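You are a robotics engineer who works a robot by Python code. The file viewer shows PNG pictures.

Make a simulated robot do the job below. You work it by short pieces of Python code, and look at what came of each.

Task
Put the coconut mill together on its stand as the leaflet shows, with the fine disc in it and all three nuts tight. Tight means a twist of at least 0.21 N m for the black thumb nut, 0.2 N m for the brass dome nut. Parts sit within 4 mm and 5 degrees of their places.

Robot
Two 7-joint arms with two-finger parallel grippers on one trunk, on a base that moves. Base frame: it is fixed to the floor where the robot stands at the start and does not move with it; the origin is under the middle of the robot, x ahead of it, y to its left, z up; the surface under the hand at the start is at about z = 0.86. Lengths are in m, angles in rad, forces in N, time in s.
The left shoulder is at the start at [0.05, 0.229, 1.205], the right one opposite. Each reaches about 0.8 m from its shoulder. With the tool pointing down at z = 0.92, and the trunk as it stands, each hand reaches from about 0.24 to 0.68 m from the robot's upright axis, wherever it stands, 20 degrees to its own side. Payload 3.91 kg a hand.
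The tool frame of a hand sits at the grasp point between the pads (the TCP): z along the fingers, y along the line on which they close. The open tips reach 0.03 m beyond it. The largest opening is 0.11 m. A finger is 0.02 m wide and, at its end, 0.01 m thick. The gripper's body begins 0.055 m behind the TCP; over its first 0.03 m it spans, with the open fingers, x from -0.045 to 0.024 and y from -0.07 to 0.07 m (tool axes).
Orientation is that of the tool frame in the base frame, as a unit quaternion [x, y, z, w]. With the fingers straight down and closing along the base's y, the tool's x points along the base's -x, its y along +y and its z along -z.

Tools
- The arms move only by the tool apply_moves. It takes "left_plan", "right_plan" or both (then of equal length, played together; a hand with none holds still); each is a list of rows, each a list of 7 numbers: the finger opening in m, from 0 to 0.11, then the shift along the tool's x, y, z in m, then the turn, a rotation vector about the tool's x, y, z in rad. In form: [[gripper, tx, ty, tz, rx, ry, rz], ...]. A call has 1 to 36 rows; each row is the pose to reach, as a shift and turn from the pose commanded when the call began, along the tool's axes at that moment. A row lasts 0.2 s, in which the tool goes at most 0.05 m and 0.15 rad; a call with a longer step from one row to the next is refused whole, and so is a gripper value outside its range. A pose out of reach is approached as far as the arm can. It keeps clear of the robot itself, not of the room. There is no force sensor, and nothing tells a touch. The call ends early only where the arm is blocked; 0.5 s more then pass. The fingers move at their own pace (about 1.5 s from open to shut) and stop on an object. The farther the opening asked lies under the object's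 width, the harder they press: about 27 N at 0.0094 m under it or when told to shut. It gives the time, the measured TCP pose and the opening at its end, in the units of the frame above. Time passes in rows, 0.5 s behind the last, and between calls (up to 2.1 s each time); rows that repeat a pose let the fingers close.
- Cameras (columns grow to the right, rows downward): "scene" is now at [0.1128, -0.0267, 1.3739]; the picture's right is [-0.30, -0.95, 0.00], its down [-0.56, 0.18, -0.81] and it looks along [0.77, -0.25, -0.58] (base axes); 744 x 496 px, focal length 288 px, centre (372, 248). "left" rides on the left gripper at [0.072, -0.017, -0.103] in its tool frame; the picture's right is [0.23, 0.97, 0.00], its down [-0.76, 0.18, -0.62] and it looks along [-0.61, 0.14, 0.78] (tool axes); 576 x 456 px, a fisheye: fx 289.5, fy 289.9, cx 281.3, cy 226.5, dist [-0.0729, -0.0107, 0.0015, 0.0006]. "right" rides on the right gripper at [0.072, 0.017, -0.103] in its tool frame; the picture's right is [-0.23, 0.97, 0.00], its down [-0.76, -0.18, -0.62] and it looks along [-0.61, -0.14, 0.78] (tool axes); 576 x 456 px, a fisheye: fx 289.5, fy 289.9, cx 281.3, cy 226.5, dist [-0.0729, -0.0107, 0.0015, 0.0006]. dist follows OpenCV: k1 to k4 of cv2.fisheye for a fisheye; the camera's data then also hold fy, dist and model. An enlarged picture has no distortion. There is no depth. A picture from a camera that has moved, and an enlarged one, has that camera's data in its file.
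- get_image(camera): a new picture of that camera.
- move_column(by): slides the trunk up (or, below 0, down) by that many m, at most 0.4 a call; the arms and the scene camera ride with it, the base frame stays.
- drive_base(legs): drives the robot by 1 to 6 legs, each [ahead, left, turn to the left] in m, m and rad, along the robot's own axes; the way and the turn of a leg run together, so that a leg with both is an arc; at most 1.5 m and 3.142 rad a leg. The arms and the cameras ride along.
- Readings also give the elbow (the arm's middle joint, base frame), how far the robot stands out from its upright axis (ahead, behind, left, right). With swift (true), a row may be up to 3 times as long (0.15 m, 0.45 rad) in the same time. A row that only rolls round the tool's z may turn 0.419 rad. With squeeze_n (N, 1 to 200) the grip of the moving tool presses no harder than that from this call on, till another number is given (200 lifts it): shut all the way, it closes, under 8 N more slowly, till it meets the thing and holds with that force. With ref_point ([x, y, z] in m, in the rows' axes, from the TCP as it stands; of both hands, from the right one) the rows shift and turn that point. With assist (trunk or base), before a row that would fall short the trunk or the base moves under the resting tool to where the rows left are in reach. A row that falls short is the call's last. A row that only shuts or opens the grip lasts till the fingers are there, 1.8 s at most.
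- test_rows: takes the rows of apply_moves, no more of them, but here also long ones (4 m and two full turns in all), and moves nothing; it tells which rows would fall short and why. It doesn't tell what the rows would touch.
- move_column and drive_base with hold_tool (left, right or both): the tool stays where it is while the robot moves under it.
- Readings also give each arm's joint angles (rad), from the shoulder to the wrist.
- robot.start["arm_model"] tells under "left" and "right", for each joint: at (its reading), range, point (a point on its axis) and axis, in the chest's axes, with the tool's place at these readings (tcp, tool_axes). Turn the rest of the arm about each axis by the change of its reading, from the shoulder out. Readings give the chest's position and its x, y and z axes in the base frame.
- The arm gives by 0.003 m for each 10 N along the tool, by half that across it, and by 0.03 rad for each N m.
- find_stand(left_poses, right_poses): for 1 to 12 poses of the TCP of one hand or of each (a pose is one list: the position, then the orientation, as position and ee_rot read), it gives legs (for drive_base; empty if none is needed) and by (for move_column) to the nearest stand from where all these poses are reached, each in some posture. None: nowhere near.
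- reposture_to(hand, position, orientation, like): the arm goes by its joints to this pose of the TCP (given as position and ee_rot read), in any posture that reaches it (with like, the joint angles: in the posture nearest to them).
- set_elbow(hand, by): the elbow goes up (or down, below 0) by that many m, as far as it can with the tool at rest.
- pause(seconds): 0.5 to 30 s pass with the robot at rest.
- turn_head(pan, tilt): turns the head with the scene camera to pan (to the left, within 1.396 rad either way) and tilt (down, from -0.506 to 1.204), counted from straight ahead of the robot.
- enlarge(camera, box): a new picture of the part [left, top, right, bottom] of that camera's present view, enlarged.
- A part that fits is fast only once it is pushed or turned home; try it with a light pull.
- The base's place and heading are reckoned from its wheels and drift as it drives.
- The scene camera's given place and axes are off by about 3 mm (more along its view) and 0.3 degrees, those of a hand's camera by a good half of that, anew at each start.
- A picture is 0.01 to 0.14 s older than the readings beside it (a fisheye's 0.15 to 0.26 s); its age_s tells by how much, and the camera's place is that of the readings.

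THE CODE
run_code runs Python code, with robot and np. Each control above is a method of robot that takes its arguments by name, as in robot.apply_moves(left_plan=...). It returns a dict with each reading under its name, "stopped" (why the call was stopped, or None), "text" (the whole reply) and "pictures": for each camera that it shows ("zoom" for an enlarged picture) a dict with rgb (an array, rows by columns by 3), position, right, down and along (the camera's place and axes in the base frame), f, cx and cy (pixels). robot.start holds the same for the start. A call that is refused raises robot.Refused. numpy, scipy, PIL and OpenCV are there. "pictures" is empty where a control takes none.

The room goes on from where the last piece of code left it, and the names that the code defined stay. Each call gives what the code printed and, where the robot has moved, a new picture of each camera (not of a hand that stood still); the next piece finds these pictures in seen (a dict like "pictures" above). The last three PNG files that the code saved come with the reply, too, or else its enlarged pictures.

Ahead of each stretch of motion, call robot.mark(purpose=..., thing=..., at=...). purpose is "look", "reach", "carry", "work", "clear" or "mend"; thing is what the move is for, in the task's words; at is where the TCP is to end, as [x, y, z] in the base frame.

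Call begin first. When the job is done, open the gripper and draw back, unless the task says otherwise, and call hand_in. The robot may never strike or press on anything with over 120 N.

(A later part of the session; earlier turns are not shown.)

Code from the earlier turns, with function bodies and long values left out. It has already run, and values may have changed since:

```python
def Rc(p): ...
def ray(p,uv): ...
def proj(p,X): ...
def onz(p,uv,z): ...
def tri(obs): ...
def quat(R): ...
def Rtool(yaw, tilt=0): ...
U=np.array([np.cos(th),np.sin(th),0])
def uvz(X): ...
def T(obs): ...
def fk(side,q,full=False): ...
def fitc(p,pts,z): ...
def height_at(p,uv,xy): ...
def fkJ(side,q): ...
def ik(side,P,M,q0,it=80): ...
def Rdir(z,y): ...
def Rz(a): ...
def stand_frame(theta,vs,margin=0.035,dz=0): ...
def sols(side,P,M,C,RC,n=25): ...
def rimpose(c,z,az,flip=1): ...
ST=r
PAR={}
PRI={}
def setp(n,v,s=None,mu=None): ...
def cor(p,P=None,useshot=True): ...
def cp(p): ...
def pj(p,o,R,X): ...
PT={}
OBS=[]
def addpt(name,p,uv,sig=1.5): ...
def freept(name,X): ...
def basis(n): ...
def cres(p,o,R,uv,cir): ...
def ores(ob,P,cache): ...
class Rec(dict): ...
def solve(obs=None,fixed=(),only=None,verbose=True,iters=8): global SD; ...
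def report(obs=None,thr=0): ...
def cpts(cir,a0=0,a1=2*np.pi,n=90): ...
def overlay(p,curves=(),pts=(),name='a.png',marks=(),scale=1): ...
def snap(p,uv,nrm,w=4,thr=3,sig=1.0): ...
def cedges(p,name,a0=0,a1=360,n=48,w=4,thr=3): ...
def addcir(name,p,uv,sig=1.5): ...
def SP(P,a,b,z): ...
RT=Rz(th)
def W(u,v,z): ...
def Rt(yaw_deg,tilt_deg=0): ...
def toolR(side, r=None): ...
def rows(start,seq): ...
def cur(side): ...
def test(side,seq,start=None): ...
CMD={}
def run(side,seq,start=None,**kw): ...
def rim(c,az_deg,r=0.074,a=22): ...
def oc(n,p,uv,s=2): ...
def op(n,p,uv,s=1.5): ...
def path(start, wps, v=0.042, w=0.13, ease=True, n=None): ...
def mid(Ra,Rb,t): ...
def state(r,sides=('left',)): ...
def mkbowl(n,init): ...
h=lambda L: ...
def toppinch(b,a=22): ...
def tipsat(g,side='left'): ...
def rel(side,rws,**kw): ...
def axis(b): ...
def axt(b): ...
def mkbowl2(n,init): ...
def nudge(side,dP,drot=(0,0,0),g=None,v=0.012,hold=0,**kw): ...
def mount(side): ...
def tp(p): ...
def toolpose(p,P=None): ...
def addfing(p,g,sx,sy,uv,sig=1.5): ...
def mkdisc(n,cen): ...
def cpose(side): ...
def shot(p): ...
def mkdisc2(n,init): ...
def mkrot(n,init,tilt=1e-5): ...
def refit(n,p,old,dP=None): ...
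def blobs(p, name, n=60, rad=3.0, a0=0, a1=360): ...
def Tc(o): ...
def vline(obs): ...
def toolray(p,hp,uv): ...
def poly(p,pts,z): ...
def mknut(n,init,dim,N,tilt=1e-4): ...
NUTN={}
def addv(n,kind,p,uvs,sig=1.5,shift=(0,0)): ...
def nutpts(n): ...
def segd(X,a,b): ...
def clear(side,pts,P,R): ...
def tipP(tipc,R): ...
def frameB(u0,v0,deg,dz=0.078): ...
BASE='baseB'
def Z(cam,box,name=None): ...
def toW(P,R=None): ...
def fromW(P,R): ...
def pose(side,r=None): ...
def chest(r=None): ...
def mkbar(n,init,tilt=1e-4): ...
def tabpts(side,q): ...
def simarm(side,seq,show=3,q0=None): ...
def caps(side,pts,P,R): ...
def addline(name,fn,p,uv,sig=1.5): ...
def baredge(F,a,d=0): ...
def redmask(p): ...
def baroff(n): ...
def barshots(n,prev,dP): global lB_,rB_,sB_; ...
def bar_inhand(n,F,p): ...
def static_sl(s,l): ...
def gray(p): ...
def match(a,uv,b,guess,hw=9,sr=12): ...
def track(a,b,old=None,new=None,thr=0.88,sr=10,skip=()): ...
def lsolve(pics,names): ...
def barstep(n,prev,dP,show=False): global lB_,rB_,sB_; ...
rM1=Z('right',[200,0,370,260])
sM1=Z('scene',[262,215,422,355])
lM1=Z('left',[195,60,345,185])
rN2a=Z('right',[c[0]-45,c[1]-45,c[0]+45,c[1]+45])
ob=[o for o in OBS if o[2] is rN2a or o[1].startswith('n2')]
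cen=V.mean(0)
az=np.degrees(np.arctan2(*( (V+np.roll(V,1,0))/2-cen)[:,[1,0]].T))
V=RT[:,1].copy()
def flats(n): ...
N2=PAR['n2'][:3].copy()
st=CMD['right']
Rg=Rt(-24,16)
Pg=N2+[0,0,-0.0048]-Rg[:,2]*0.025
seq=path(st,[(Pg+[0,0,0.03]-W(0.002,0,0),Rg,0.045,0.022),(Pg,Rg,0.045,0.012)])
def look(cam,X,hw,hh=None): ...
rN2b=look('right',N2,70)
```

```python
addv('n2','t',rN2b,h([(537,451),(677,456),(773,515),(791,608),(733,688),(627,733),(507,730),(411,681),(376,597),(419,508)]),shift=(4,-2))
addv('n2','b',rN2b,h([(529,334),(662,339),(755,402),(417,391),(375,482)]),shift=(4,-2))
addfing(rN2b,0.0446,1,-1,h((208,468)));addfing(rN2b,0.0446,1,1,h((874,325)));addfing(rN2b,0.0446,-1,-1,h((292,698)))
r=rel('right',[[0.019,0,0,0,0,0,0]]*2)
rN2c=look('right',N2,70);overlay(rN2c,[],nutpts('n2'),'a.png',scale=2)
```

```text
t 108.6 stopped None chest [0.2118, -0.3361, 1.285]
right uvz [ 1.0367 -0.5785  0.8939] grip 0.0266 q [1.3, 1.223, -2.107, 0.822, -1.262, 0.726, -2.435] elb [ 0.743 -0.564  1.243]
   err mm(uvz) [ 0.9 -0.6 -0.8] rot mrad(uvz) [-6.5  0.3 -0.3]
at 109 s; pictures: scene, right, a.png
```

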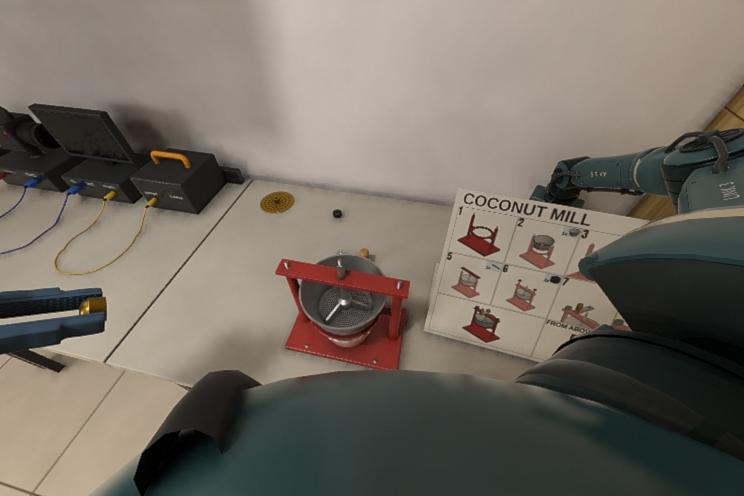

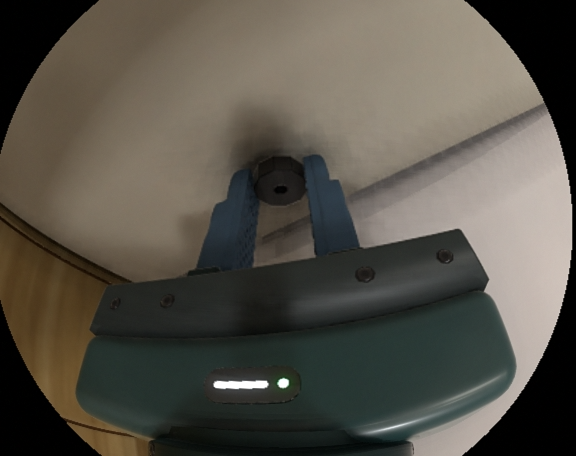

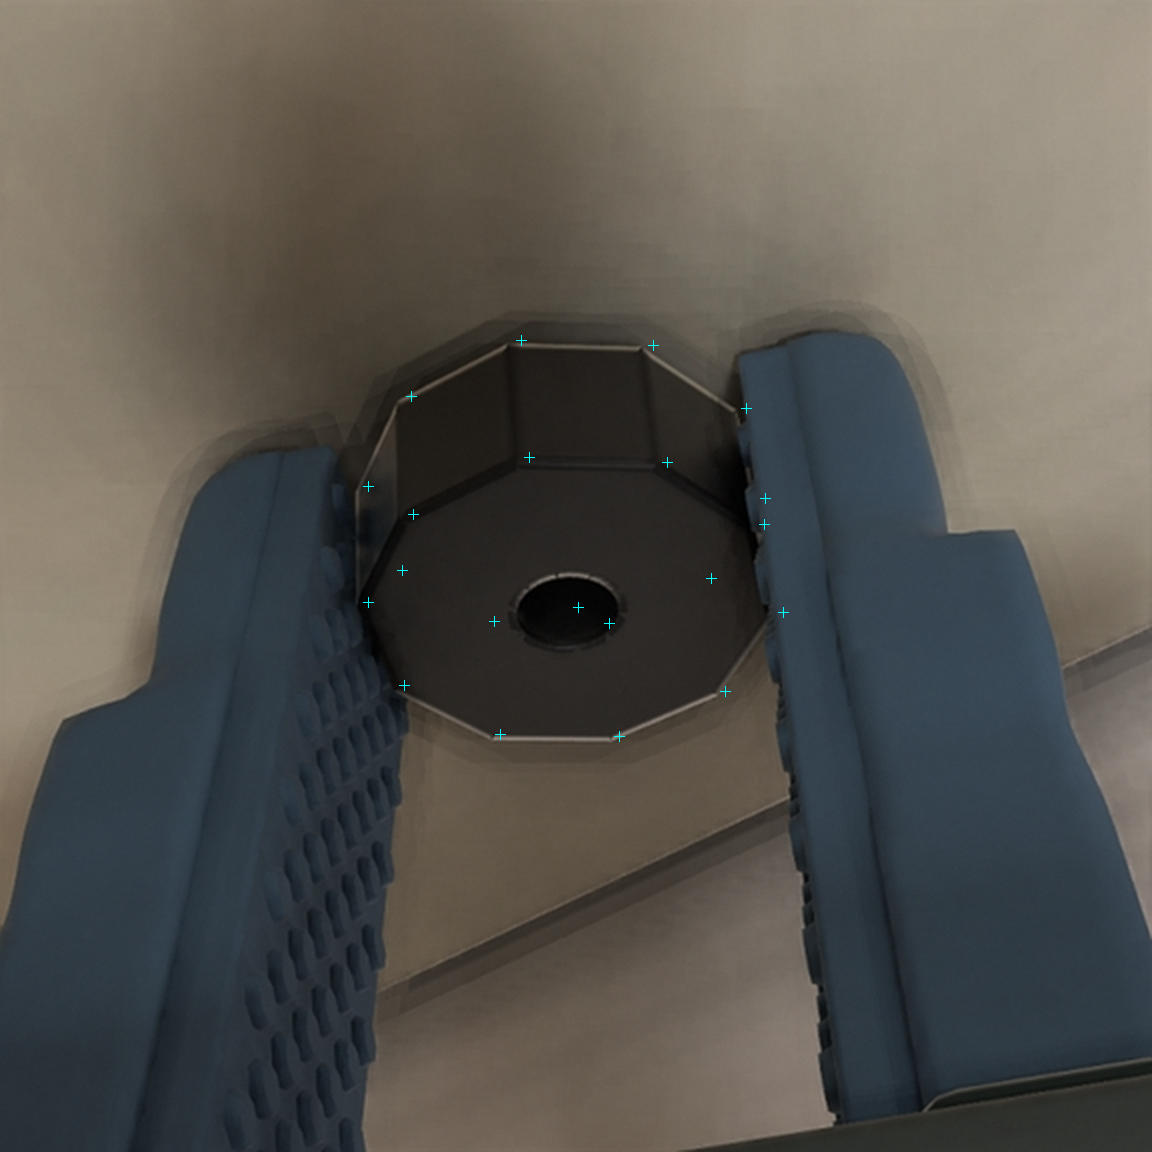

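```python
mknut('n2g',PAR['n2'].copy(),'nutdim',10,0.01)
addv('n2g','t',rN2c,h([(518,461),(658,464),(718,695),(612,740),(494,740),(400,691),(402,519)]),shift=(-5,2))
addv('n2g','b',rN2c,h([(509,345),(643,347),(736,411),(399,402),(356,493)]),shift=(-5,2))
addpt('n2gc',rN2c,h((568,613)))
addfing(rN2c,0.0266,1,-1,h((334,446)));addfing(rN2c,0.0266,1,1,h((740,354)))
PRI['n2g'][0][2]=PAR['n2'][2];PRI['n2g'][1][2]=0.0005
ob=[o for o in OBS if o[2] is rN2a or o[2] is rN2b or o[2] is rN2c or o[1].startswith('n2') or (o[1].startswith('f_') and o[2]['cam']=='right')]
solve(ob,only=lambda n:n in('n2','n2g',shot(rN2a),shot(rN2b),shot(rN2c)));report(ob,1.6)
Pt,Rt_=toolpose(rN2c)
NH=Rt_.T@(PT['n2gc'](PAR)-Pt);NA=Rt_.T@axt(PAR['n2g']);print('top centre in tool',NH,'up axis in tool',NA,np.degrees(np.arccos(-NA[2])))
SR=PT['studR'](PAR);SL=PT['studL'](PAR);print(uvz(SR),uvz(SL))
st=CMD['right']
for yaw in(60,80):
    Rs=Rt(yaw,16);Ps=SR+[0,0,0.0145+0.018]-Rs@NH
    seq=path(st,[(st[0]+W(-0.008,0,0.07),Rg,0.019,0.03),(W(0.97,-0.55,1.13),Rt(-15,16),0.019),(W(0.82,-0.40,1.205),Rt(18,16),0.019),(Ps+W(0.03,-0.025,0.055),Rt(yaw-8,16),0.019),(Ps,Rs,0.019,0.025)])
    print(yaw,len(seq));simarm('right',seq,show=3)
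```

```text
cost 15.5
n2 [ 0.8725 -0.8133  0.8756 -0.      0.     -0.0329] +- [0.4 0.5 0.5 0.1 0.1 3.3]
n2g [ 0.872  -0.8139  0.8755  0.0014  0.0061 -0.0249] +- [1.  1.  0.5 6.8 6.8 6. ]
p f_0.1100_1_-1 right 443 n 2 rms px 1.66 [-2.3 -0. ]
p f_0.1100_1_1 right 1311 n 2 rms px 1.88 [2.6 0.2]
p f_0.1100_-1_1 right 1311 n 2 rms px 2.71 [2.7 2.7]
p f_0.0500_-1_-1 right 460 n 2 rms px 2.76 [-0.8  3.8]
p n2b6 right 1547 n 2 rms px 2.13 [ 1.1 -2.8]
p f_0.0446_1_-1 right 1093 n 2 rms px 3.78 [-4.   3.6]
p f_0.0446_1_1 right 1093 n 2 rms px 1.91 [0.7 2.6]
p f_0.0446_-1_-1 right 1093 n 2 rms px 4.08 [-2.2  5.3]
p f_0.0266_1_-1 right 1093 n 2 rms px 3.20 [-4.4  1.1]
p f_0.0266_1_1 right 1093 n 2 rms px 1.83 [0.4 2.6]
top centre in tool [-0.0003  0.0003  0.0194] up axis in tool [-0.2752 -0.0002 -0.9614] 15.971177665961848
[ 0.6406 -0.2314  1.0639] [ 0.6418 -0.0432  1.0639]
60 22
0 [ 1.035 -0.578  0.908] [ 1.36  1.27 -2.12  0.89 -1.32  0.75 -2.4 ] elb [ 0.74 -0.58  1.25] fore 0.031 upper 0.259 0.029 
3 [ 1.02  -0.576  1.004] [ 1.72  1.5  -2.08  1.19 -1.64  1.04 -2.31] elb [ 0.7  -0.64  1.28] fore 0.073 upper 0.268 0.046 
6 [ 0.976 -0.554  1.122] [ 1.97  1.68 -1.86  1.52 -1.82  1.48 -2.34] elb [ 0.66 -0.67  1.27] cam 0.083 upper 0.269 0.097 
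9 [ 0.907 -0.491  1.179] [ 2.05  1.75 -1.73  1.86 -1.76  1.69 -2.39] elb [ 0.64 -0.68  1.27] f1 0.098 upper 0.269 0.175 
12 [ 0.819 -0.399  1.205] [ 2.1   1.68 -1.68  2.19 -1.59  1.76 -2.29] elb [ 0.66 -0.67  1.28] f1 0.05 f1 0.229 0.251 
15 [ 0.721 -0.308  1.191] [ 2.09  1.47 -1.7   2.46 -1.48  1.62 -2.13] elb [ 0.7  -0.63  1.31] f-1 0.078 f1 0.115 0.329 
16 [ 0.692 -0.282  1.182] [ 2.02  1.36 -1.66  2.49 -1.47  1.57 -2.1 ] elb [ 0.72 -0.61  1.32] f-1 0.097 f1 0.092 0.321 ERR 0.005
17 [ 0.67  -0.263  1.171] [ 1.86  1.26 -1.54  2.49 -1.49  1.55 -2.11] elb [ 0.74 -0.58  1.32] f-1 0.11 f1 0.078 0.303 ERR 0.013
18 [ 0.656 -0.251  1.158] [ 1.65  1.18 -1.37  2.49 -1.54  1.58 -2.09] elb [ 0.75 -0.56  1.3 ] f-1 0.118 f1 0.064 0.289 ERR 0.019
19 [ 0.645 -0.241  1.137] [ 1.4   1.1  -1.2   2.49 -1.65  1.64 -2.1 ] elb [ 0.76 -0.53  1.27] upper 0.09 f1 0.043 0.279 ERR 0.024
20 [ 0.64  -0.238  1.122] [ 1.17  1.04 -1.03  2.49 -1.74  1.71 -2.13] elb [ 0.76 -0.52  1.23] upper 0.054 f1 0.028 0.28 ERR 0.026
21 [ 0.638 -0.236  1.115] [ 1.    0.98 -0.88  2.49 -1.8   1.8  -2.17] elb [ 0.75 -0.51  1.2 ] upper 0.028 f1 0.021 0.286 ERR 0.026
80 24
0 [ 1.035 -0.578  0.908] [ 1.36  1.27 -2.12  0.89 -1.32  0.75 -2.4 ] elb [ 0.74 -0.58  1.25] fore 0.031 upper 0.259 0.029 
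3 [ 1.019 -0.576  1.006] [ 1.73  1.5  -2.08  1.2  -1.64  1.05 -2.32] elb [ 0.7  -0.64  1.28] fore 0.074 upper 0.269 0.047 
6 [ 0.974 -0.553  1.124] [ 1.97  1.68 -1.85  1.53 -1.82  1.49 -2.34] elb [ 0.66 -0.67  1.27] cam 0.084 upper 0.269 0.099 
9 [ 0.899 -0.483  1.182] [ 2.06  1.75 -1.73  1.89 -1.75  1.71 -2.37] elb [ 0.64 -0.68  1.27] f1 0.09 upper 0.269 0.182 
12 [ 0.814 -0.394  1.205] [ 2.1   1.67 -1.68  2.2  -1.58  1.76 -2.29] elb [ 0.66 -0.67  1.28] f1 0.05 f1 0.223 0.254 
15 [ 0.746 -0.33   1.197] [ 2.1   1.56 -1.7   2.39 -1.47  1.65 -2.35] elb [ 0.68 -0.65  1.29] f-1 0.061 f1 0.14 0.3 
18 [ 0.688 -0.277  1.179] [ 2.05  1.4  -1.71  2.49 -1.43  1.49 -2.46] elb [ 0.71 -0.62  1.32] f-1 0.099 f1 0.085 0.328 
19 [ 0.672 -0.264  1.171] [ 1.98  1.34 -1.67  2.49 -1.43  1.45 -2.53] elb [ 0.72 -0.6   1.32] f-1 0.11 f1 0.075 0.317 ERR 0.005
20 [ 0.66  -0.253  1.159] [ 1.84  1.28 -1.58  2.49 -1.47  1.44 -2.53] elb [ 0.73 -0.59  1.31] f-1 0.117 f1 0.064 0.305 ERR 0.010
21 [ 0.649 -0.244  1.138] [ 1.64  1.23 -1.46  2.49 -1.55  1.44 -2.53] elb [ 0.75 -0.57  1.3 ] f-1 0.12 f1 0.044 0.294 ERR 0.015
22 [ 0.643 -0.239  1.122] [ 1.43  1.19 -1.32  2.49 -1.63  1.46 -2.54] elb [ 0.75 -0.56  1.27] upper 0.097 f1 0.029 0.289 ERR 0.018
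23 [ 0.64  -0.237  1.115] [ 1.26  1.16 -1.17  2.49 -1.68  1.52 -2.55] elb [ 0.75 -0.55  1.25] upper 0.076 f1 0.024 0.289 ERR 0.018
at 109 s; pictures: none, as the robot has not moved
```

```python
NH=np.array([-0.0003,0.0,0.0194])
for yaw in(-30,-45):
    Rs=Rt(yaw,16);Ps=SR+[0,0,0.0145+0.018]-Rs@NH
    seq=path(st,[(st[0]+W(-0.008,0,0.07),Rg,0.019,0.03),(W(0.97,-0.55,1.13),Rt(-24,16),0.019),(W(0.82,-0.40,1.205),Rt((yaw-24)/2,16),0.019),(Ps+W(0.03,-0.025,0.055),Rt(yaw,16),0.019),(Ps,Rs,0.019,0.025)])
    print(yaw,len(seq));qe=simarm('right',seq,show=3)
    s2=[(SR+[0,0,0.01]-Rt(y,16)@NH,Rt(y,16),0.019) for y in np.arange(yaw,-260,-8)]
    simarm('right',s2,show=3,q0=qe)
```

```text
-30 22
0 [ 1.035 -0.578  0.908] [ 1.36  1.27 -2.12  0.89 -1.32  0.75 -2.4 ] elb [ 0.74 -0.58  1.25] fore 0.031 upper 0.259 0.029 
3 [ 1.02  -0.576  1.005] [ 1.72  1.49 -2.08  1.2  -1.65  1.05 -2.27] elb [ 0.7  -0.64  1.28] fore 0.074 upper 0.268 0.045 
6 [ 0.975 -0.553  1.123] [ 1.97  1.66 -1.87  1.52 -1.84  1.51 -2.18] elb [ 0.66 -0.67  1.28] cam 0.088 upper 0.269 0.089 
9 [ 0.905 -0.489  1.18 ] [ 2.05  1.68 -1.75  1.86 -1.81  1.79 -1.9 ] elb [ 0.66 -0.67  1.27] f-1 0.089 upper 0.269 0.158 
12 [ 0.816 -0.396  1.205] [ 2.09  1.54 -1.72  2.17 -1.63  1.92 -1.41] elb [ 0.69 -0.65  1.3 ] f-1 0.05 cam 0.225 0.245 
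15 [ 0.718 -0.302  1.191] [ 2.05  1.2  -1.73  2.38 -1.44  1.85 -0.81] elb [ 0.74 -0.57  1.34] f1 0.09 f1 0.133 0.3 
18 [ 0.654 -0.243  1.158] [ 1.97  0.87 -1.75  2.41 -1.42  1.72 -0.43] elb [ 0.77 -0.47  1.37] f1 0.148 f-1 0.063 0.273 
21 [ 0.636 -0.229  1.115] [ 1.87  0.76 -1.82  2.42 -1.54  1.65 -0.31] elb [ 0.77 -0.43  1.35] f-1 0.149 f1 0.021 0.266 
0 [ 0.636 -0.229  1.092] [ 1.82  0.75 -1.87  2.42 -1.62  1.62 -0.29] elb [ 0.78 -0.43  1.34] f-1 0.138 f1 0.005 0.264 
3 [ 0.637 -0.227  1.092] [ 1.81  0.74 -1.86  2.34 -1.51  1.64  0.06] elb [ 0.78 -0.42  1.34] f1 0.129 f-1 0.014 0.263 
6 [ 0.639 -0.226  1.092] [ 1.8   0.75 -1.85  2.26 -1.42  1.63  0.38] elb [ 0.78 -0.43  1.33] f1 0.118 f1 0.018 0.263 
9 [ 0.642 -0.226  1.092] [ 1.8   0.8  -1.86  2.21 -1.33  1.59  0.7 ] elb [ 0.78 -0.44  1.33] f1 0.111 f1 0.018 0.263 
12 [ 0.644 -0.227  1.092] [ 1.8   0.86 -1.86  2.19 -1.28  1.53  1.02] elb [ 0.78 -0.46  1.33] f1 0.11 f1 0.013 0.264 
15 [ 0.646 -0.229  1.092] [ 1.81  0.94 -1.88  2.2  -1.25  1.45  1.35] elb [ 0.77 -0.49  1.33] body 0.11 f-1 0.005 0.268 
18 [ 0.646 -0.231  1.092] [ 1.82  1.03 -1.89  2.24 -1.25  1.36  1.71] elb [ 0.77 -0.51  1.32] cam 0.082 f-1 -0.004 0.275 
21 [ 0.646 -0.233  1.092] [ 1.85  1.12 -1.92  2.3  -1.3   1.27  2.1 ] elb [ 0.76 -0.54  1.32] cam 0.071 f-1 -0.0 0.283 
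24 [ 0.645 -0.235  1.092] [ 1.87  1.19 -1.94  2.38 -1.4   1.2   2.55] elb [ 0.75 -0.56  1.32] cam 0.093 f-1 0.009 0.292 
27 [ 0.643 -0.237  1.092] [ 2.41  1.06 -2.55  2.46 -1.42  0.88  2.98] elb [ 0.73 -0.56  1.39] body 0.111 f1 0.015 0.309 ERR 0.006
28 [ 0.642 -0.237  1.092] [ 2.42  1.15 -2.55  2.43 -1.38  0.93  2.98] elb [ 0.73 -0.57  1.38] body 0.094 f1 0.007 0.314 ERR 0.029
-45 22
0 [ 1.035 -0.578  0.908] [ 1.36  1.27 -2.12  0.89 -1.32  0.75 -2.4 ] elb [ 0.74 -0.58  1.25] fore 0.031 upper 0.259 0.029 
3 [ 1.02  -0.576  1.005] [ 1.72  1.49 -2.08  1.2  -1.65  1.05 -2.27] elb [ 0.7  -0.64  1.28] fore 0.074 upper 0.268 0.045 
6 [ 0.975 -0.553  1.123] [ 1.97  1.66 -1.87  1.52 -1.84  1.51 -2.18] elb [ 0.66 -0.67  1.28] cam 0.088 upper 0.269 0.089 
9 [ 0.905 -0.489  1.18 ] [ 2.05  1.67 -1.76  1.85 -1.82  1.8  -1.83] elb [ 0.66 -0.67  1.28] f-1 0.087 upper 0.269 0.154 
12 [ 0.816 -0.396  1.205] [ 2.08  1.51 -1.73  2.15 -1.62  1.95 -1.27] elb [ 0.69 -0.64  1.3 ] f-1 0.05 cam 0.226 0.237 
15 [ 0.719 -0.301  1.191] [ 2.04  1.17 -1.73  2.34 -1.41  1.87 -0.61] elb [ 0.74 -0.56  1.35] f1 0.084 f-1 0.133 0.296 
18 [ 0.655 -0.242  1.158] [ 1.96  0.85 -1.75  2.36 -1.36  1.74 -0.2 ] elb [ 0.77 -0.46  1.37] f1 0.141 f-1 0.062 0.272 
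21 [ 0.637 -0.227  1.115] [ 1.87  0.75 -1.82  2.37 -1.47  1.66 -0.09] elb [ 0.77 -0.43  1.35] f1 0.143 f1 0.024 0.266 
0 [ 0.637 -0.227  1.092] [ 1.82  0.74 -1.86  2.37 -1.55  1.63 -0.07] elb [ 0.78 -0.43  1.34] f1 0.133 f1 0.011 0.264 
3 [ 0.639 -0.226  1.092] [ 1.81  0.74 -1.86  2.29 -1.45  1.63  0.26] elb [ 0.78 -0.43  1.34] f1 0.122 f1 0.017 0.263 
6 [ 0.641 -0.226  1.092] [ 1.8   0.78 -1.86  2.23 -1.36  1.61  0.58] elb [ 0.78 -0.44  1.33] f1 0.113 f1 0.019 0.263 
9 [ 0.643 -0.226  1.092] [ 1.8   0.83 -1.86  2.19 -1.29  1.56  0.9 ] elb [ 0.78 -0.45  1.33] f1 0.11 f1 0.016 0.264 
12 [ 0.645 -0.228  1.092] [ 1.81  0.91 -1.88  2.19 -1.25  1.48  1.22] elb [ 0.77 -0.48  1.33] body 0.109 f1 0.008 0.266 
15 [ 0.646 -0.23   1.092] [ 1.82  1.   -1.89  2.22 -1.24  1.4   1.57] elb [ 0.77 -0.5   1.32] cam 0.094 f-1 -0.0 0.272 
18 [ 0.646 -0.232  1.092] [ 1.84  1.09 -1.91  2.27 -1.28  1.3   1.95] elb [ 0.76 -0.53  1.32] cam 0.071 f-1 -0.004 0.28 
21 [ 0.645 -0.235  1.092] [ 1.87  1.17 -1.94  2.35 -1.36  1.22  2.37] elb [ 0.75 -0.55  1.32] cam 0.083 f-1 0.005 0.289 
24 [ 0.644 -0.236  1.092] [ 1.89  1.22 -1.96  2.44 -1.49  1.16  2.85] elb [ 0.74 -0.57  1.32] cam 0.114 f-1 0.014 0.296 
25 [ 0.643 -0.237  1.092] [ 2.41  1.05 -2.55  2.46 -1.43  0.88  2.98] elb [ 0.73 -0.55  1.4 ] body 0.113 f-1 0.016 0.309 ERR 0.025
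26 [ 0.642 -0.237  1.092] [ 2.42  1.14 -2.55  2.43 -1.39  0.92  2.98] elb [ 0.73 -0.57  1.38] body 0.096 f1 0.008 0.313 ERR 0.026
at 109 s; pictures: none, as the robot has not moved
```

```python
yaw=-30;Rs=Rt(yaw,16);Ps=SR+[0,0,0.0145+0.018]-Rs@NH
seq=path(st,[(st[0]+W(-0.008,0,0.07),Rg,0.019,0.03),(W(0.97,-0.55,1.13),Rt(-24,16),0.019),(W(0.82,-0.40,1.205),Rt((yaw-24)/2,16),0.019),(Ps+W(0.03,-0.025,0.055),Rt(yaw,16),0.019),(Ps,Rs,0.019,0.022)])
t=test('right',seq,start=st)
if 'every row' in t['text']:
    robot.mark(purpose='carry',thing='black thumb nut',at=list(map(float,fromW(Ps-[0,0,0.02],Rs)[0])))
    r=run('right',seq+seq[-1:]*2,start=st)
    mknut('n2h',np.r_[Ps+Rs@NH,0,0,PAR['n2g'][5]+np.radians(-6)],'nutdim',10,0.02)
    X=SR+[0,0,0.012]
    rH=look('right',X,75);sH=look('scene',X,32,22);lH=look('left',X,24,24)
    for p,nm in((rH,'a.png'),(sH,'b.png'),(lH,'c.png')): overlay(p,['bar6hR'],nutpts('n2h')+['studR','bar6FR','bar6BR'],nm,scale=2)
```

```text
22 rows: every row is in reach
t 113.8 stopped None chest [0.211, -0.3354, 1.2817]
right uvz [ 0.6361 -0.2294  1.1134] grip 0.0266 q [1.838, 0.771, -1.785, 2.417, -1.546, 1.679, -0.312] elb [ 0.779 -0.423  1.34 ]
   err mm(uvz) [ 0.3 -0.8 -1.6] rot mrad(uvz) [-5.4  0.7 -1.5]
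at 114 s; pictures: scene, right, a.png, b.png, c.png
```

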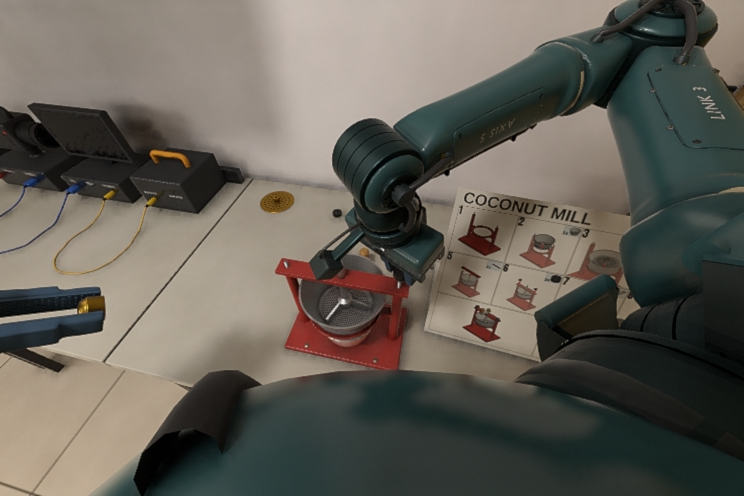

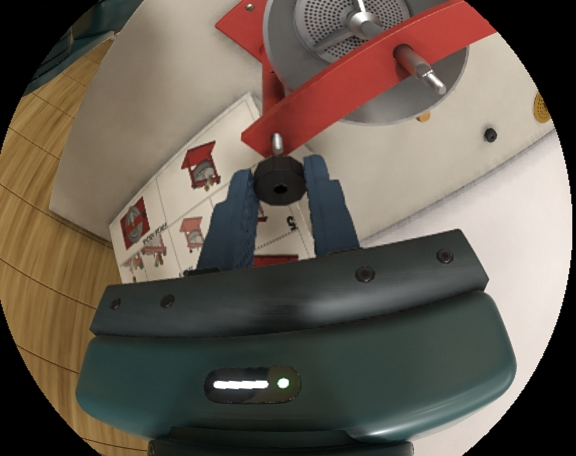

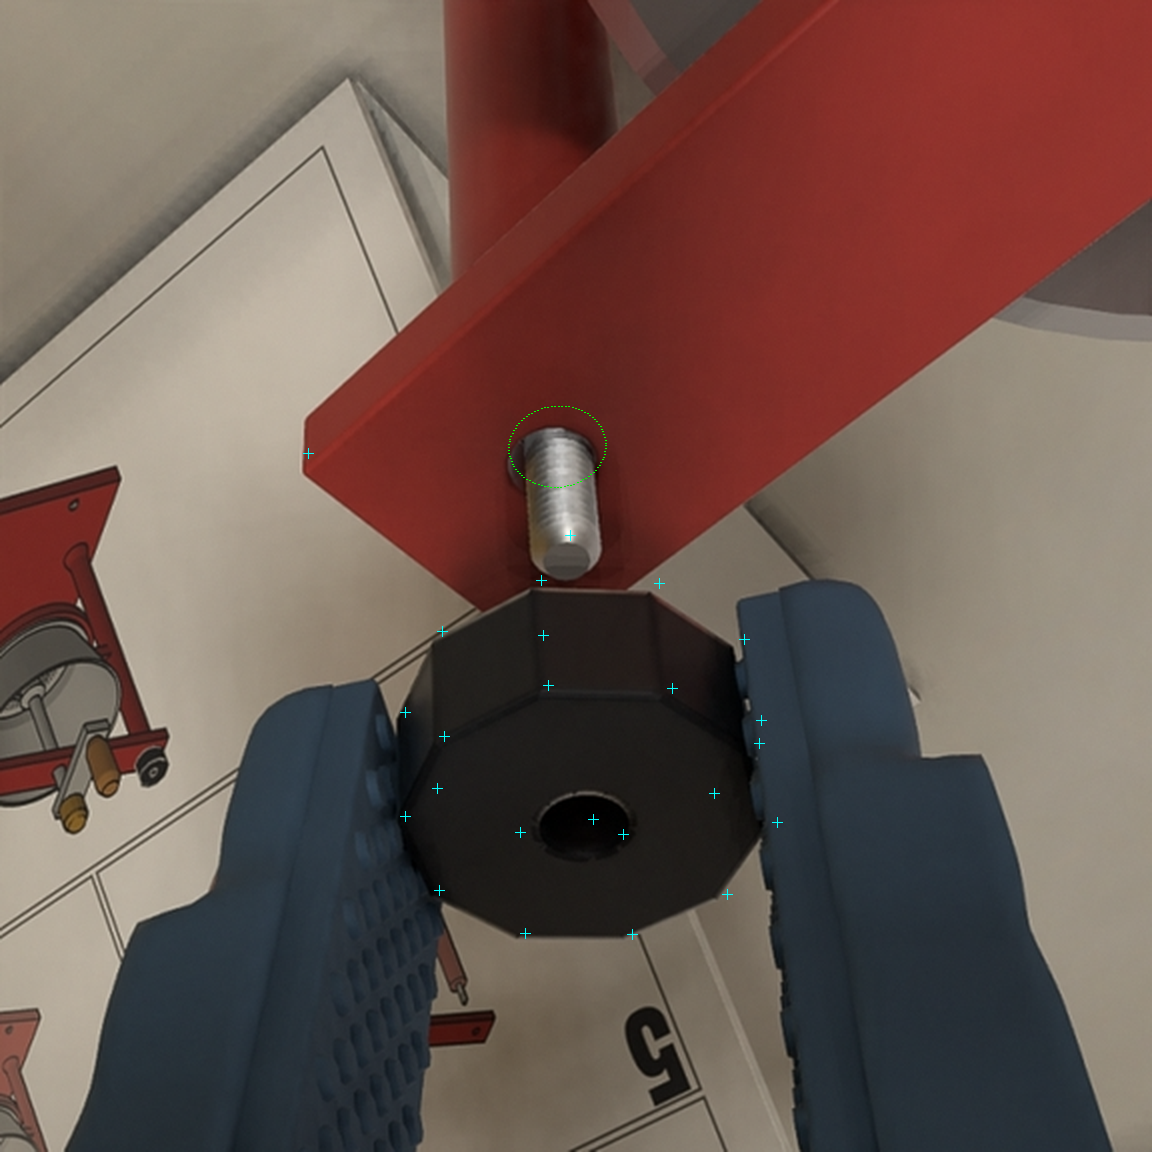

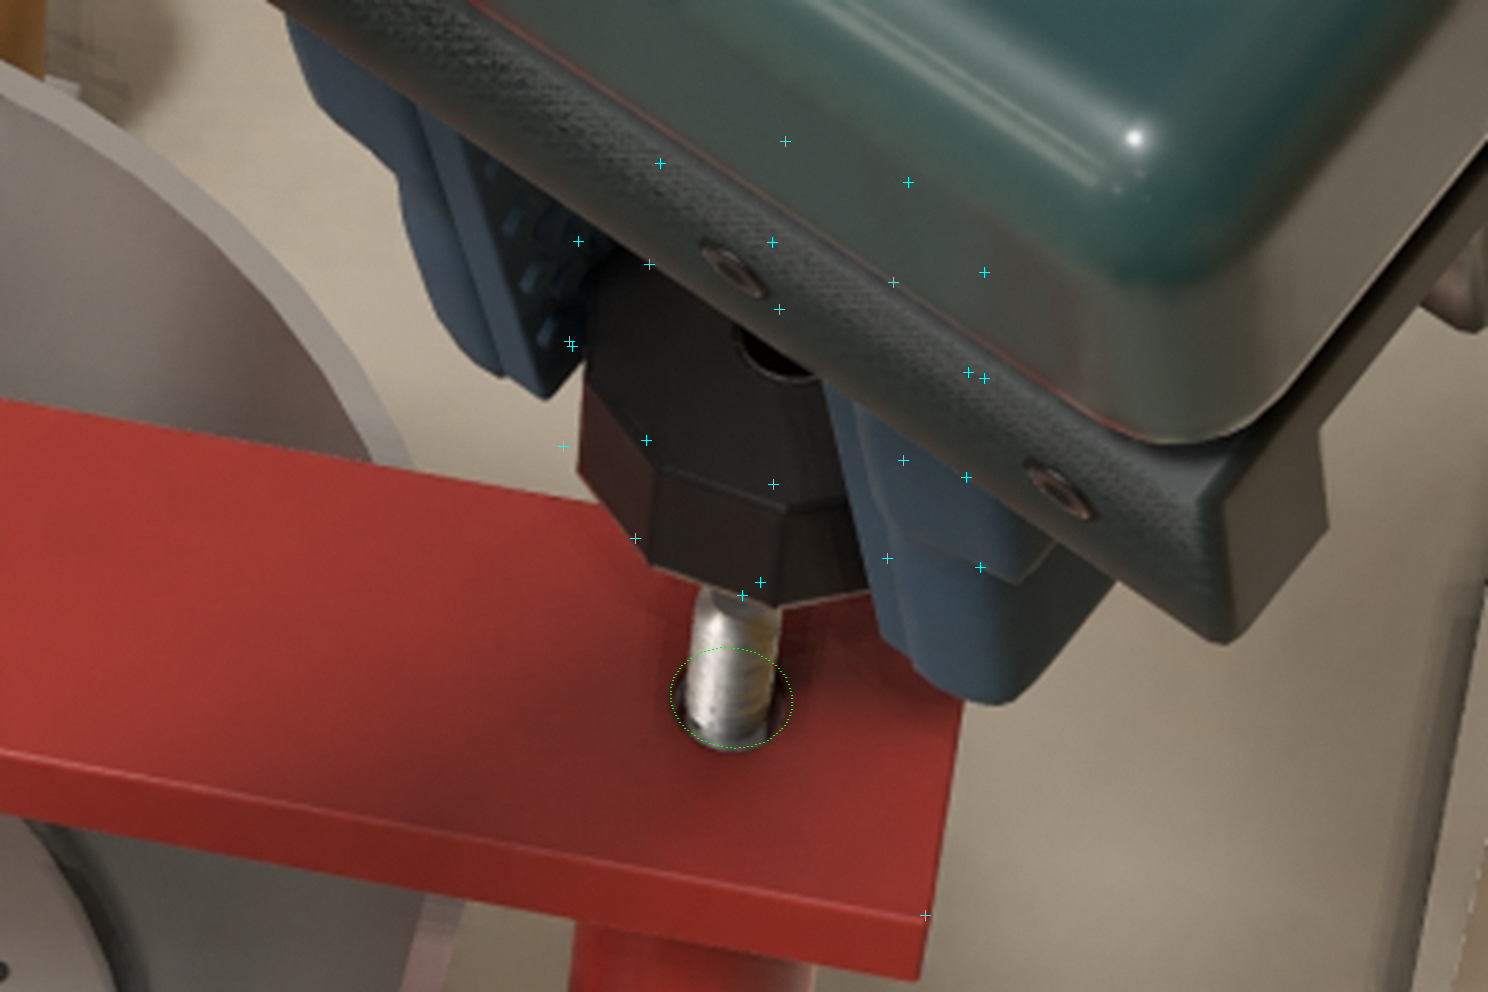

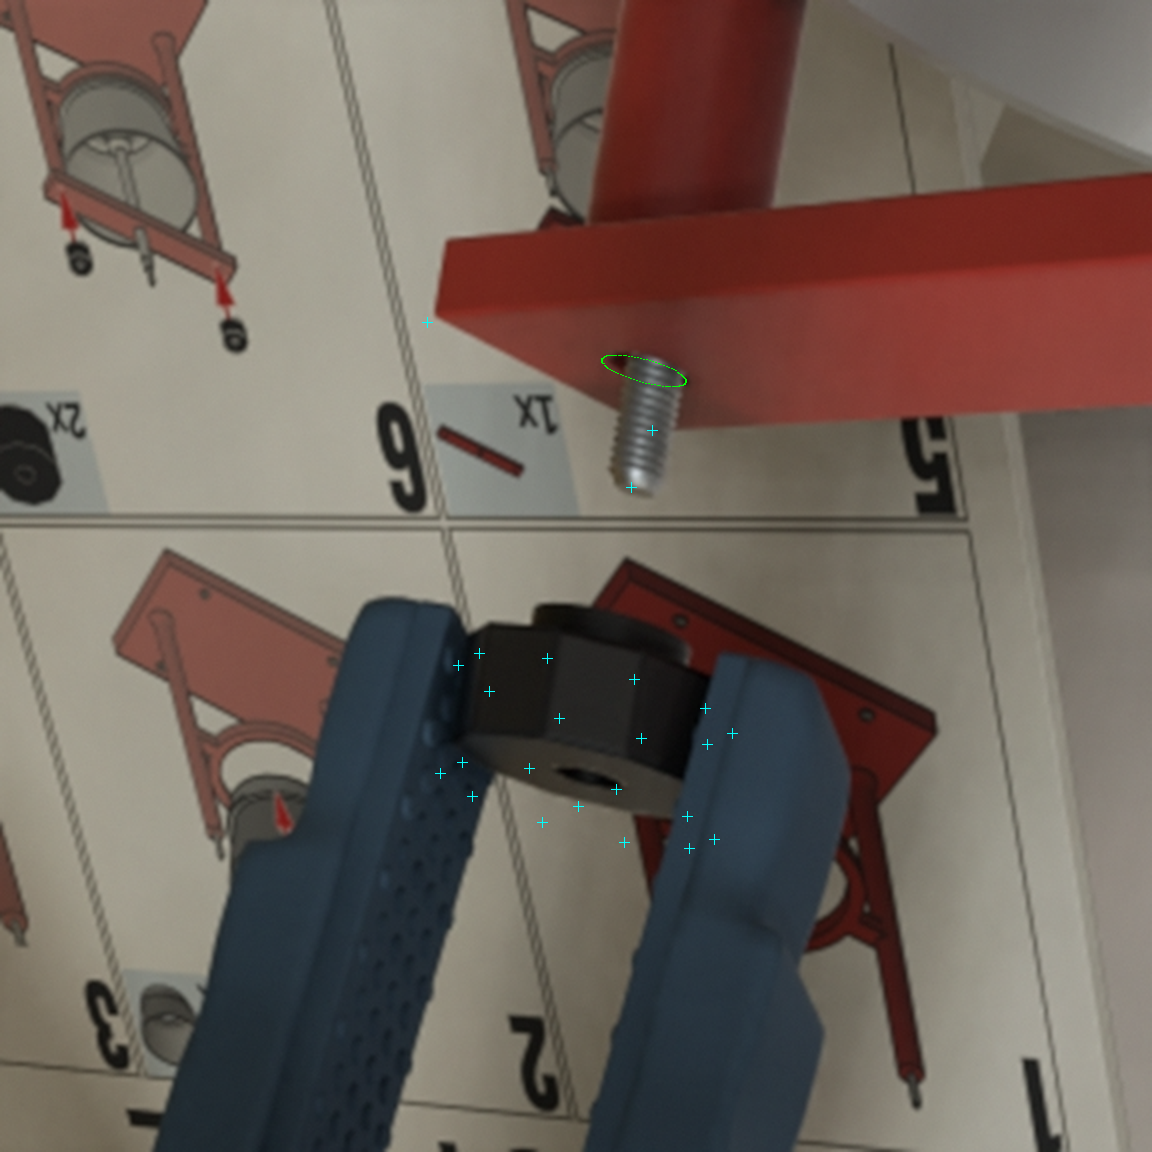

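```python
addv('n2h','t',rH,h([(539,692),(663,695),(721,897),(629,938),(517,938),(431,894)]),shift=(-4,3))
addv('n2h','b',rH,h([(532,589),(650,592),(735,647),(432,641),(397,720)]),shift=(-4,4))
addpt('n2hc',rH,h((584,827)));addpt('studR',rH,h((566,559)));addpt('bar6FR',rH,h((303,472)));addpt('bar6FRb',rH,h((305,419)))
addv('n2h','t',sH,h([(587,371),(657,466),(786,510)]),2,shift=(6,13));addv('n2h','b',sH,h([(577,472),(650,565),(779,609)]),2,shift=(7,13))
addpt('studR',sH,h((742,600)),3);addpt('bar6FR',sH,h((925,922)),2);addpt('bar6FRb',sH,h((918,982)),2)
addv('n2h','t',lH,h([(539,737),(623,757)]),2,shift=(5,-16));addv('n2h','b',lH,h([(491,623),(558,627),(643,649)]),2,shift=(5,-15))
addpt('n2hc',lH,h((589,776)));addpt('studR',lH,h((636,492)));addpt('bar6FR',lH,h((435,316)));addpt('bar6FRb',lH,h((447,240)))
# the seated bar, from the pictures taken before
for k,uv in dict(FL=(319,163),BL=(486,107),FR=(587,1109),BR=(679,1093)).items(): addpt('bar6'+k,rM1,h(uv))
addpt('studL',rM1,h((425,252)));addpt('studR',rM1,h((627,1087)));addpt('r3t',rM1,h((555,843)))
for k,uv in dict(FL=(266,394),BL=(319,298),FR=(1213,569),BR=(1229,459),FRb=(1210,586),FLb=(271,411)).items(): addpt('bar6'+k,sM1,h(uv))
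addpt('studL',sM1,h((344,322)));addpt('studR',sM1,h((1153,466)));addpt('r3t',sM1,h((727,307)))
for k,uv in dict(FL=(957,437),BL=(1028,505),FR=(135,503),FRb=(140,472),FLb=(965,394)).items(): addpt('bar6'+k,lM1,h(uv))
addpt('studL',lM1,h((904,546)));addpt('studR',lM1,h((220,577)));addpt('r3t',lM1,h((492,708)))
pics=(rH,sH,lH,rM1,sM1,lM1)
lsolve(pics,['n2h','bar6']);report([o for o in OBS if any(o[2] is q for q in pics)],1.8)
def nutoff(n,S,L=0.0145):
    a=axt(PAR[n]);b=PT[n+'c'](PAR)-L*a;print(n,'bottom-stud mm',(uvz(b-S)*1000).round(2),'tilt mrad uv',(uvz(a)[:2]*1000).round(0),'sd',(SD[n]*1000).round(1));return b-S
d=nutoff('n2h',SR);print(PAR['bar6']);baroff('bar6')
for p,nm in((rH,'a.png'),(sH,'b.png'),(lH,'c.png')): overlay(p,['bar6hR'],nutpts('n2h')+['studR','bar6FR','bar6BR',PT['n2hc'](PAR)*[1,1,0]+[0,0,SR[2]]],nm,scale=1)
```

```text
p n2hb5 scene 3249 n 2 rms px 1.82 [-2.4 -0.9]
p studR left 2149 n 2 rms px 2.05 [-0.  -2.9]
n2h bottom-stud mm [ 0.69 -0.83 14.84] tilt mrad uv [1. 4.] sd [0.2 0.3 0.3 8.4 8.  6.7]
[ 0.5891 -0.2869  1.0518  0.0203 -0.0048 -0.2485]
L [ -0.6   0.1 -12.1]
C [ -0.8  -0.1 -42.3]
R [ -0.6  -0.1 -12. ]
at 114 s; pictures: a.png, b.png, c.png
```

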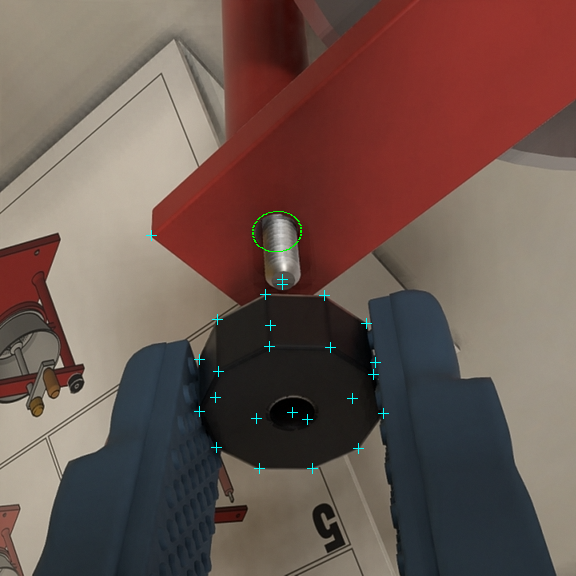

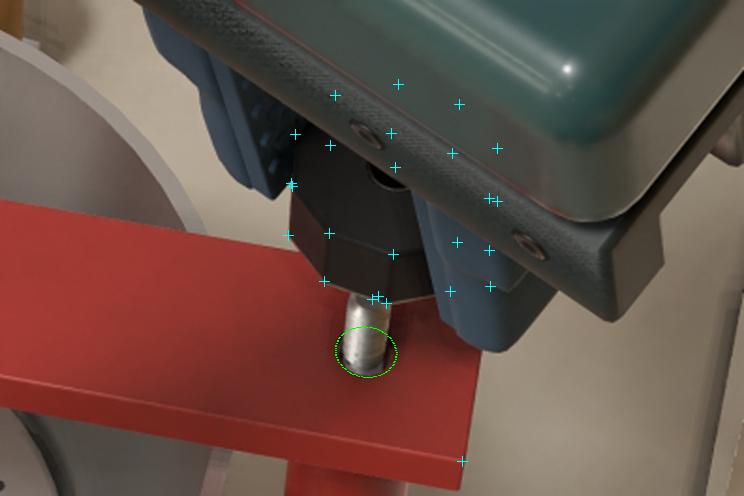

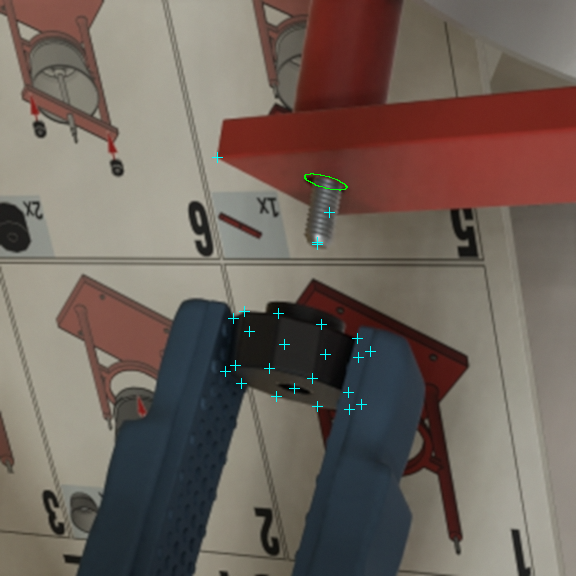

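```python
def box_of(cam,X,hw,hh=None):
    q=robot.get_image(camera=cam)['pictures'][cam];q['cam']=cam;q['base']=BASE;c=proj(cp(q),X);hh=hh or hw
    H_,W_=q['rgb'].shape[:2];c=np.clip(c,[hw,hh],[W_-hw,H_-hh]);return [c[0]-hw,c[1]-hh,c[0]+hw,c[1]+hh]
BX=dict(right=box_of('right',X,75),scene=box_of('scene',X,32,22),left=box_of('left',X,24,24))
NP=dict(right=rH,scene=sH,left=lH)
def nutstep(n,prev,dP,S,dyaw=0,dim='nutdim',N=10,L=0.0145,skip=(),cams=('right','scene','left'),extra=()):
    new={c:Z(c,BX[c]) for c in cams}
    mknut(n,PAR[prev]+np.r_[dP,0,0,dyaw],dim,N,0.02)
    print('tracked',[track(NP[c],new[c],prev,n,sr=14,skip=skip) for c in cams]);pics=tuple(new.values());lsolve(pics,[n]);report([o for o in OBS if any(o[2] is q for q in pics)],1.8)
    NP.update(new);d=nutoff(n,S,L)
    for c,nm in zip(cams,('a.png','b.png','c.png')): overlay(new[c],[],nutpts(n)+[S]+list(extra),nm,scale=1)
    return d
dP=W(-0.0004,0.0002,-0.0135)
r=nudge('right',dP,v=0.006,hold=2)
d=nutstep('n2i','n2h',dP+W(-0.0003,0.0006,0.001),SR,skip=('studR',))
```

```text
t 115.2 stopped None chest [0.2111, -0.3355, 1.2817]
right uvz [ 0.6356 -0.228   1.0992] grip 0.0266 q [1.805, 0.759, -1.81, 2.416, -1.592, 1.663, -0.298] elb [ 0.78  -0.418  1.335]
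   err mm(uvz) [ 0.2  0.4 -2.3] rot mrad(uvz) [-6.8  0.9 -2.9]
tracked [10, 5, 8]
p n2it9 right 974 n 2 rms px 6.72 [-9.2  2.2]
p n2ic right 974 n 2 rms px 2.05 [ 1.5 -2.5]
n2i bottom-stud mm [-0.47  0.58  1.75] tilt mrad uv [3. 3.] sd [0.2 0.2 0.3 9.6 8.9 7.8]
at 115 s; pictures: scene, right, a.png, b.png, c.png
```

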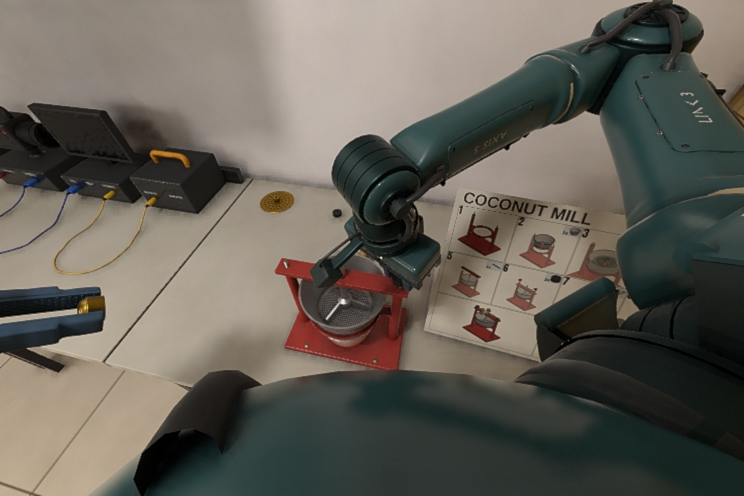

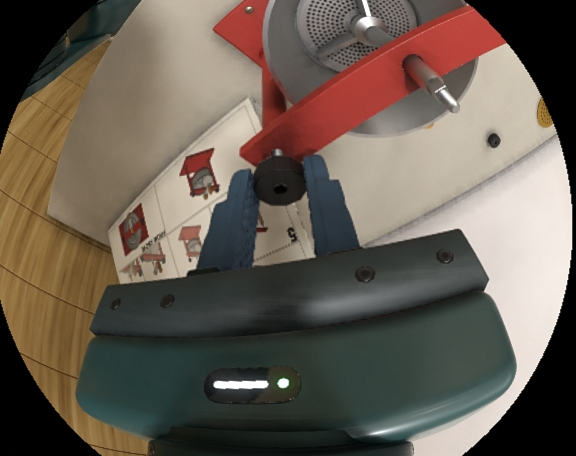

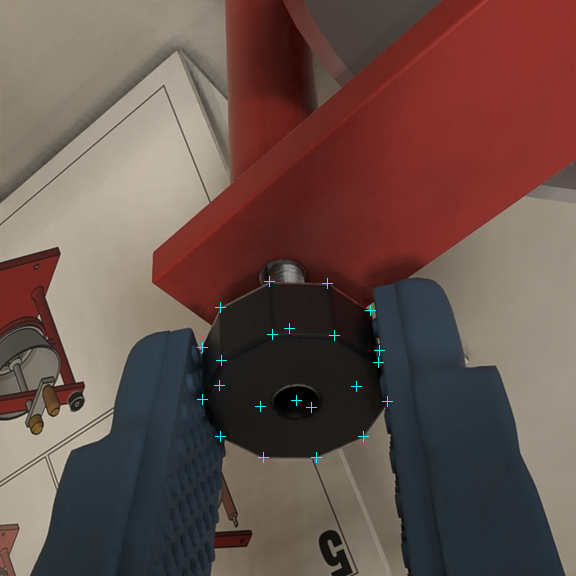

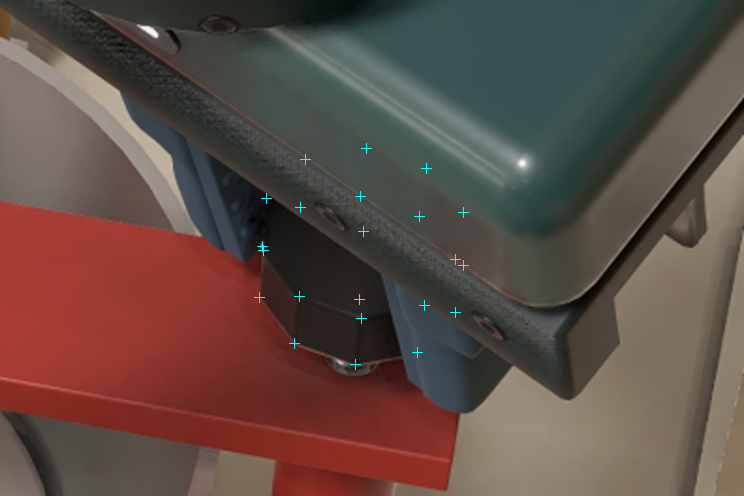

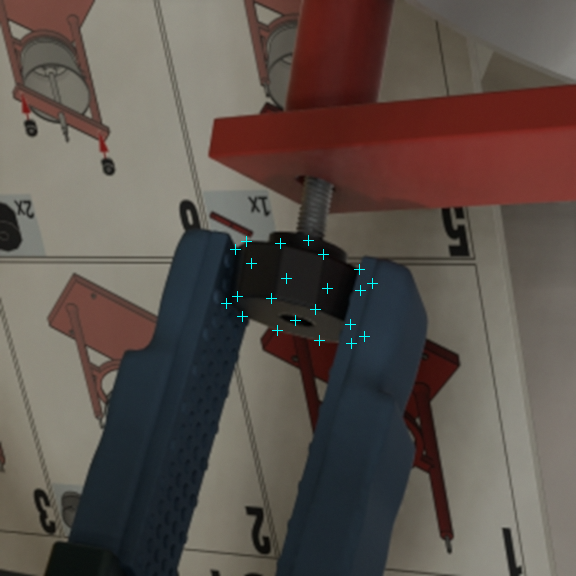

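```python
dP=W(0.0004,-0.0005,-0.005)
r=nudge('right',dP,v=0.002,hold=2)
d=nutstep('n2j','n2i',dP+W(0,0,0.001),SR,skip=('studR',))
```

```text
t 116.6 stopped None chest [0.2108, -0.3351, 1.2817]
right uvz [ 0.636  -0.2297  1.0964] grip 0.0266 q [1.796, 0.766, -1.817, 2.417, -1.607, 1.658, -0.302] elb [ 0.778 -0.425  1.332]
   err mm(uvz) [ 0.2 -0.8 -0. ] rot mrad(uvz) [-5.   2.3 -0.8]
tracked [1, 5, 8]
p n2jt3 left 2149 n 2 rms px 1.84 [2.3 1.1]
n2j bottom-stud mm [ 0.1  -0.19 -1.84] tilt mrad uv [-0.  1.] sd [ 0.3  0.4  0.3 14.2 14.3 24.3]
at 117 s; pictures: scene, right, a.png, b.png, c.png
```

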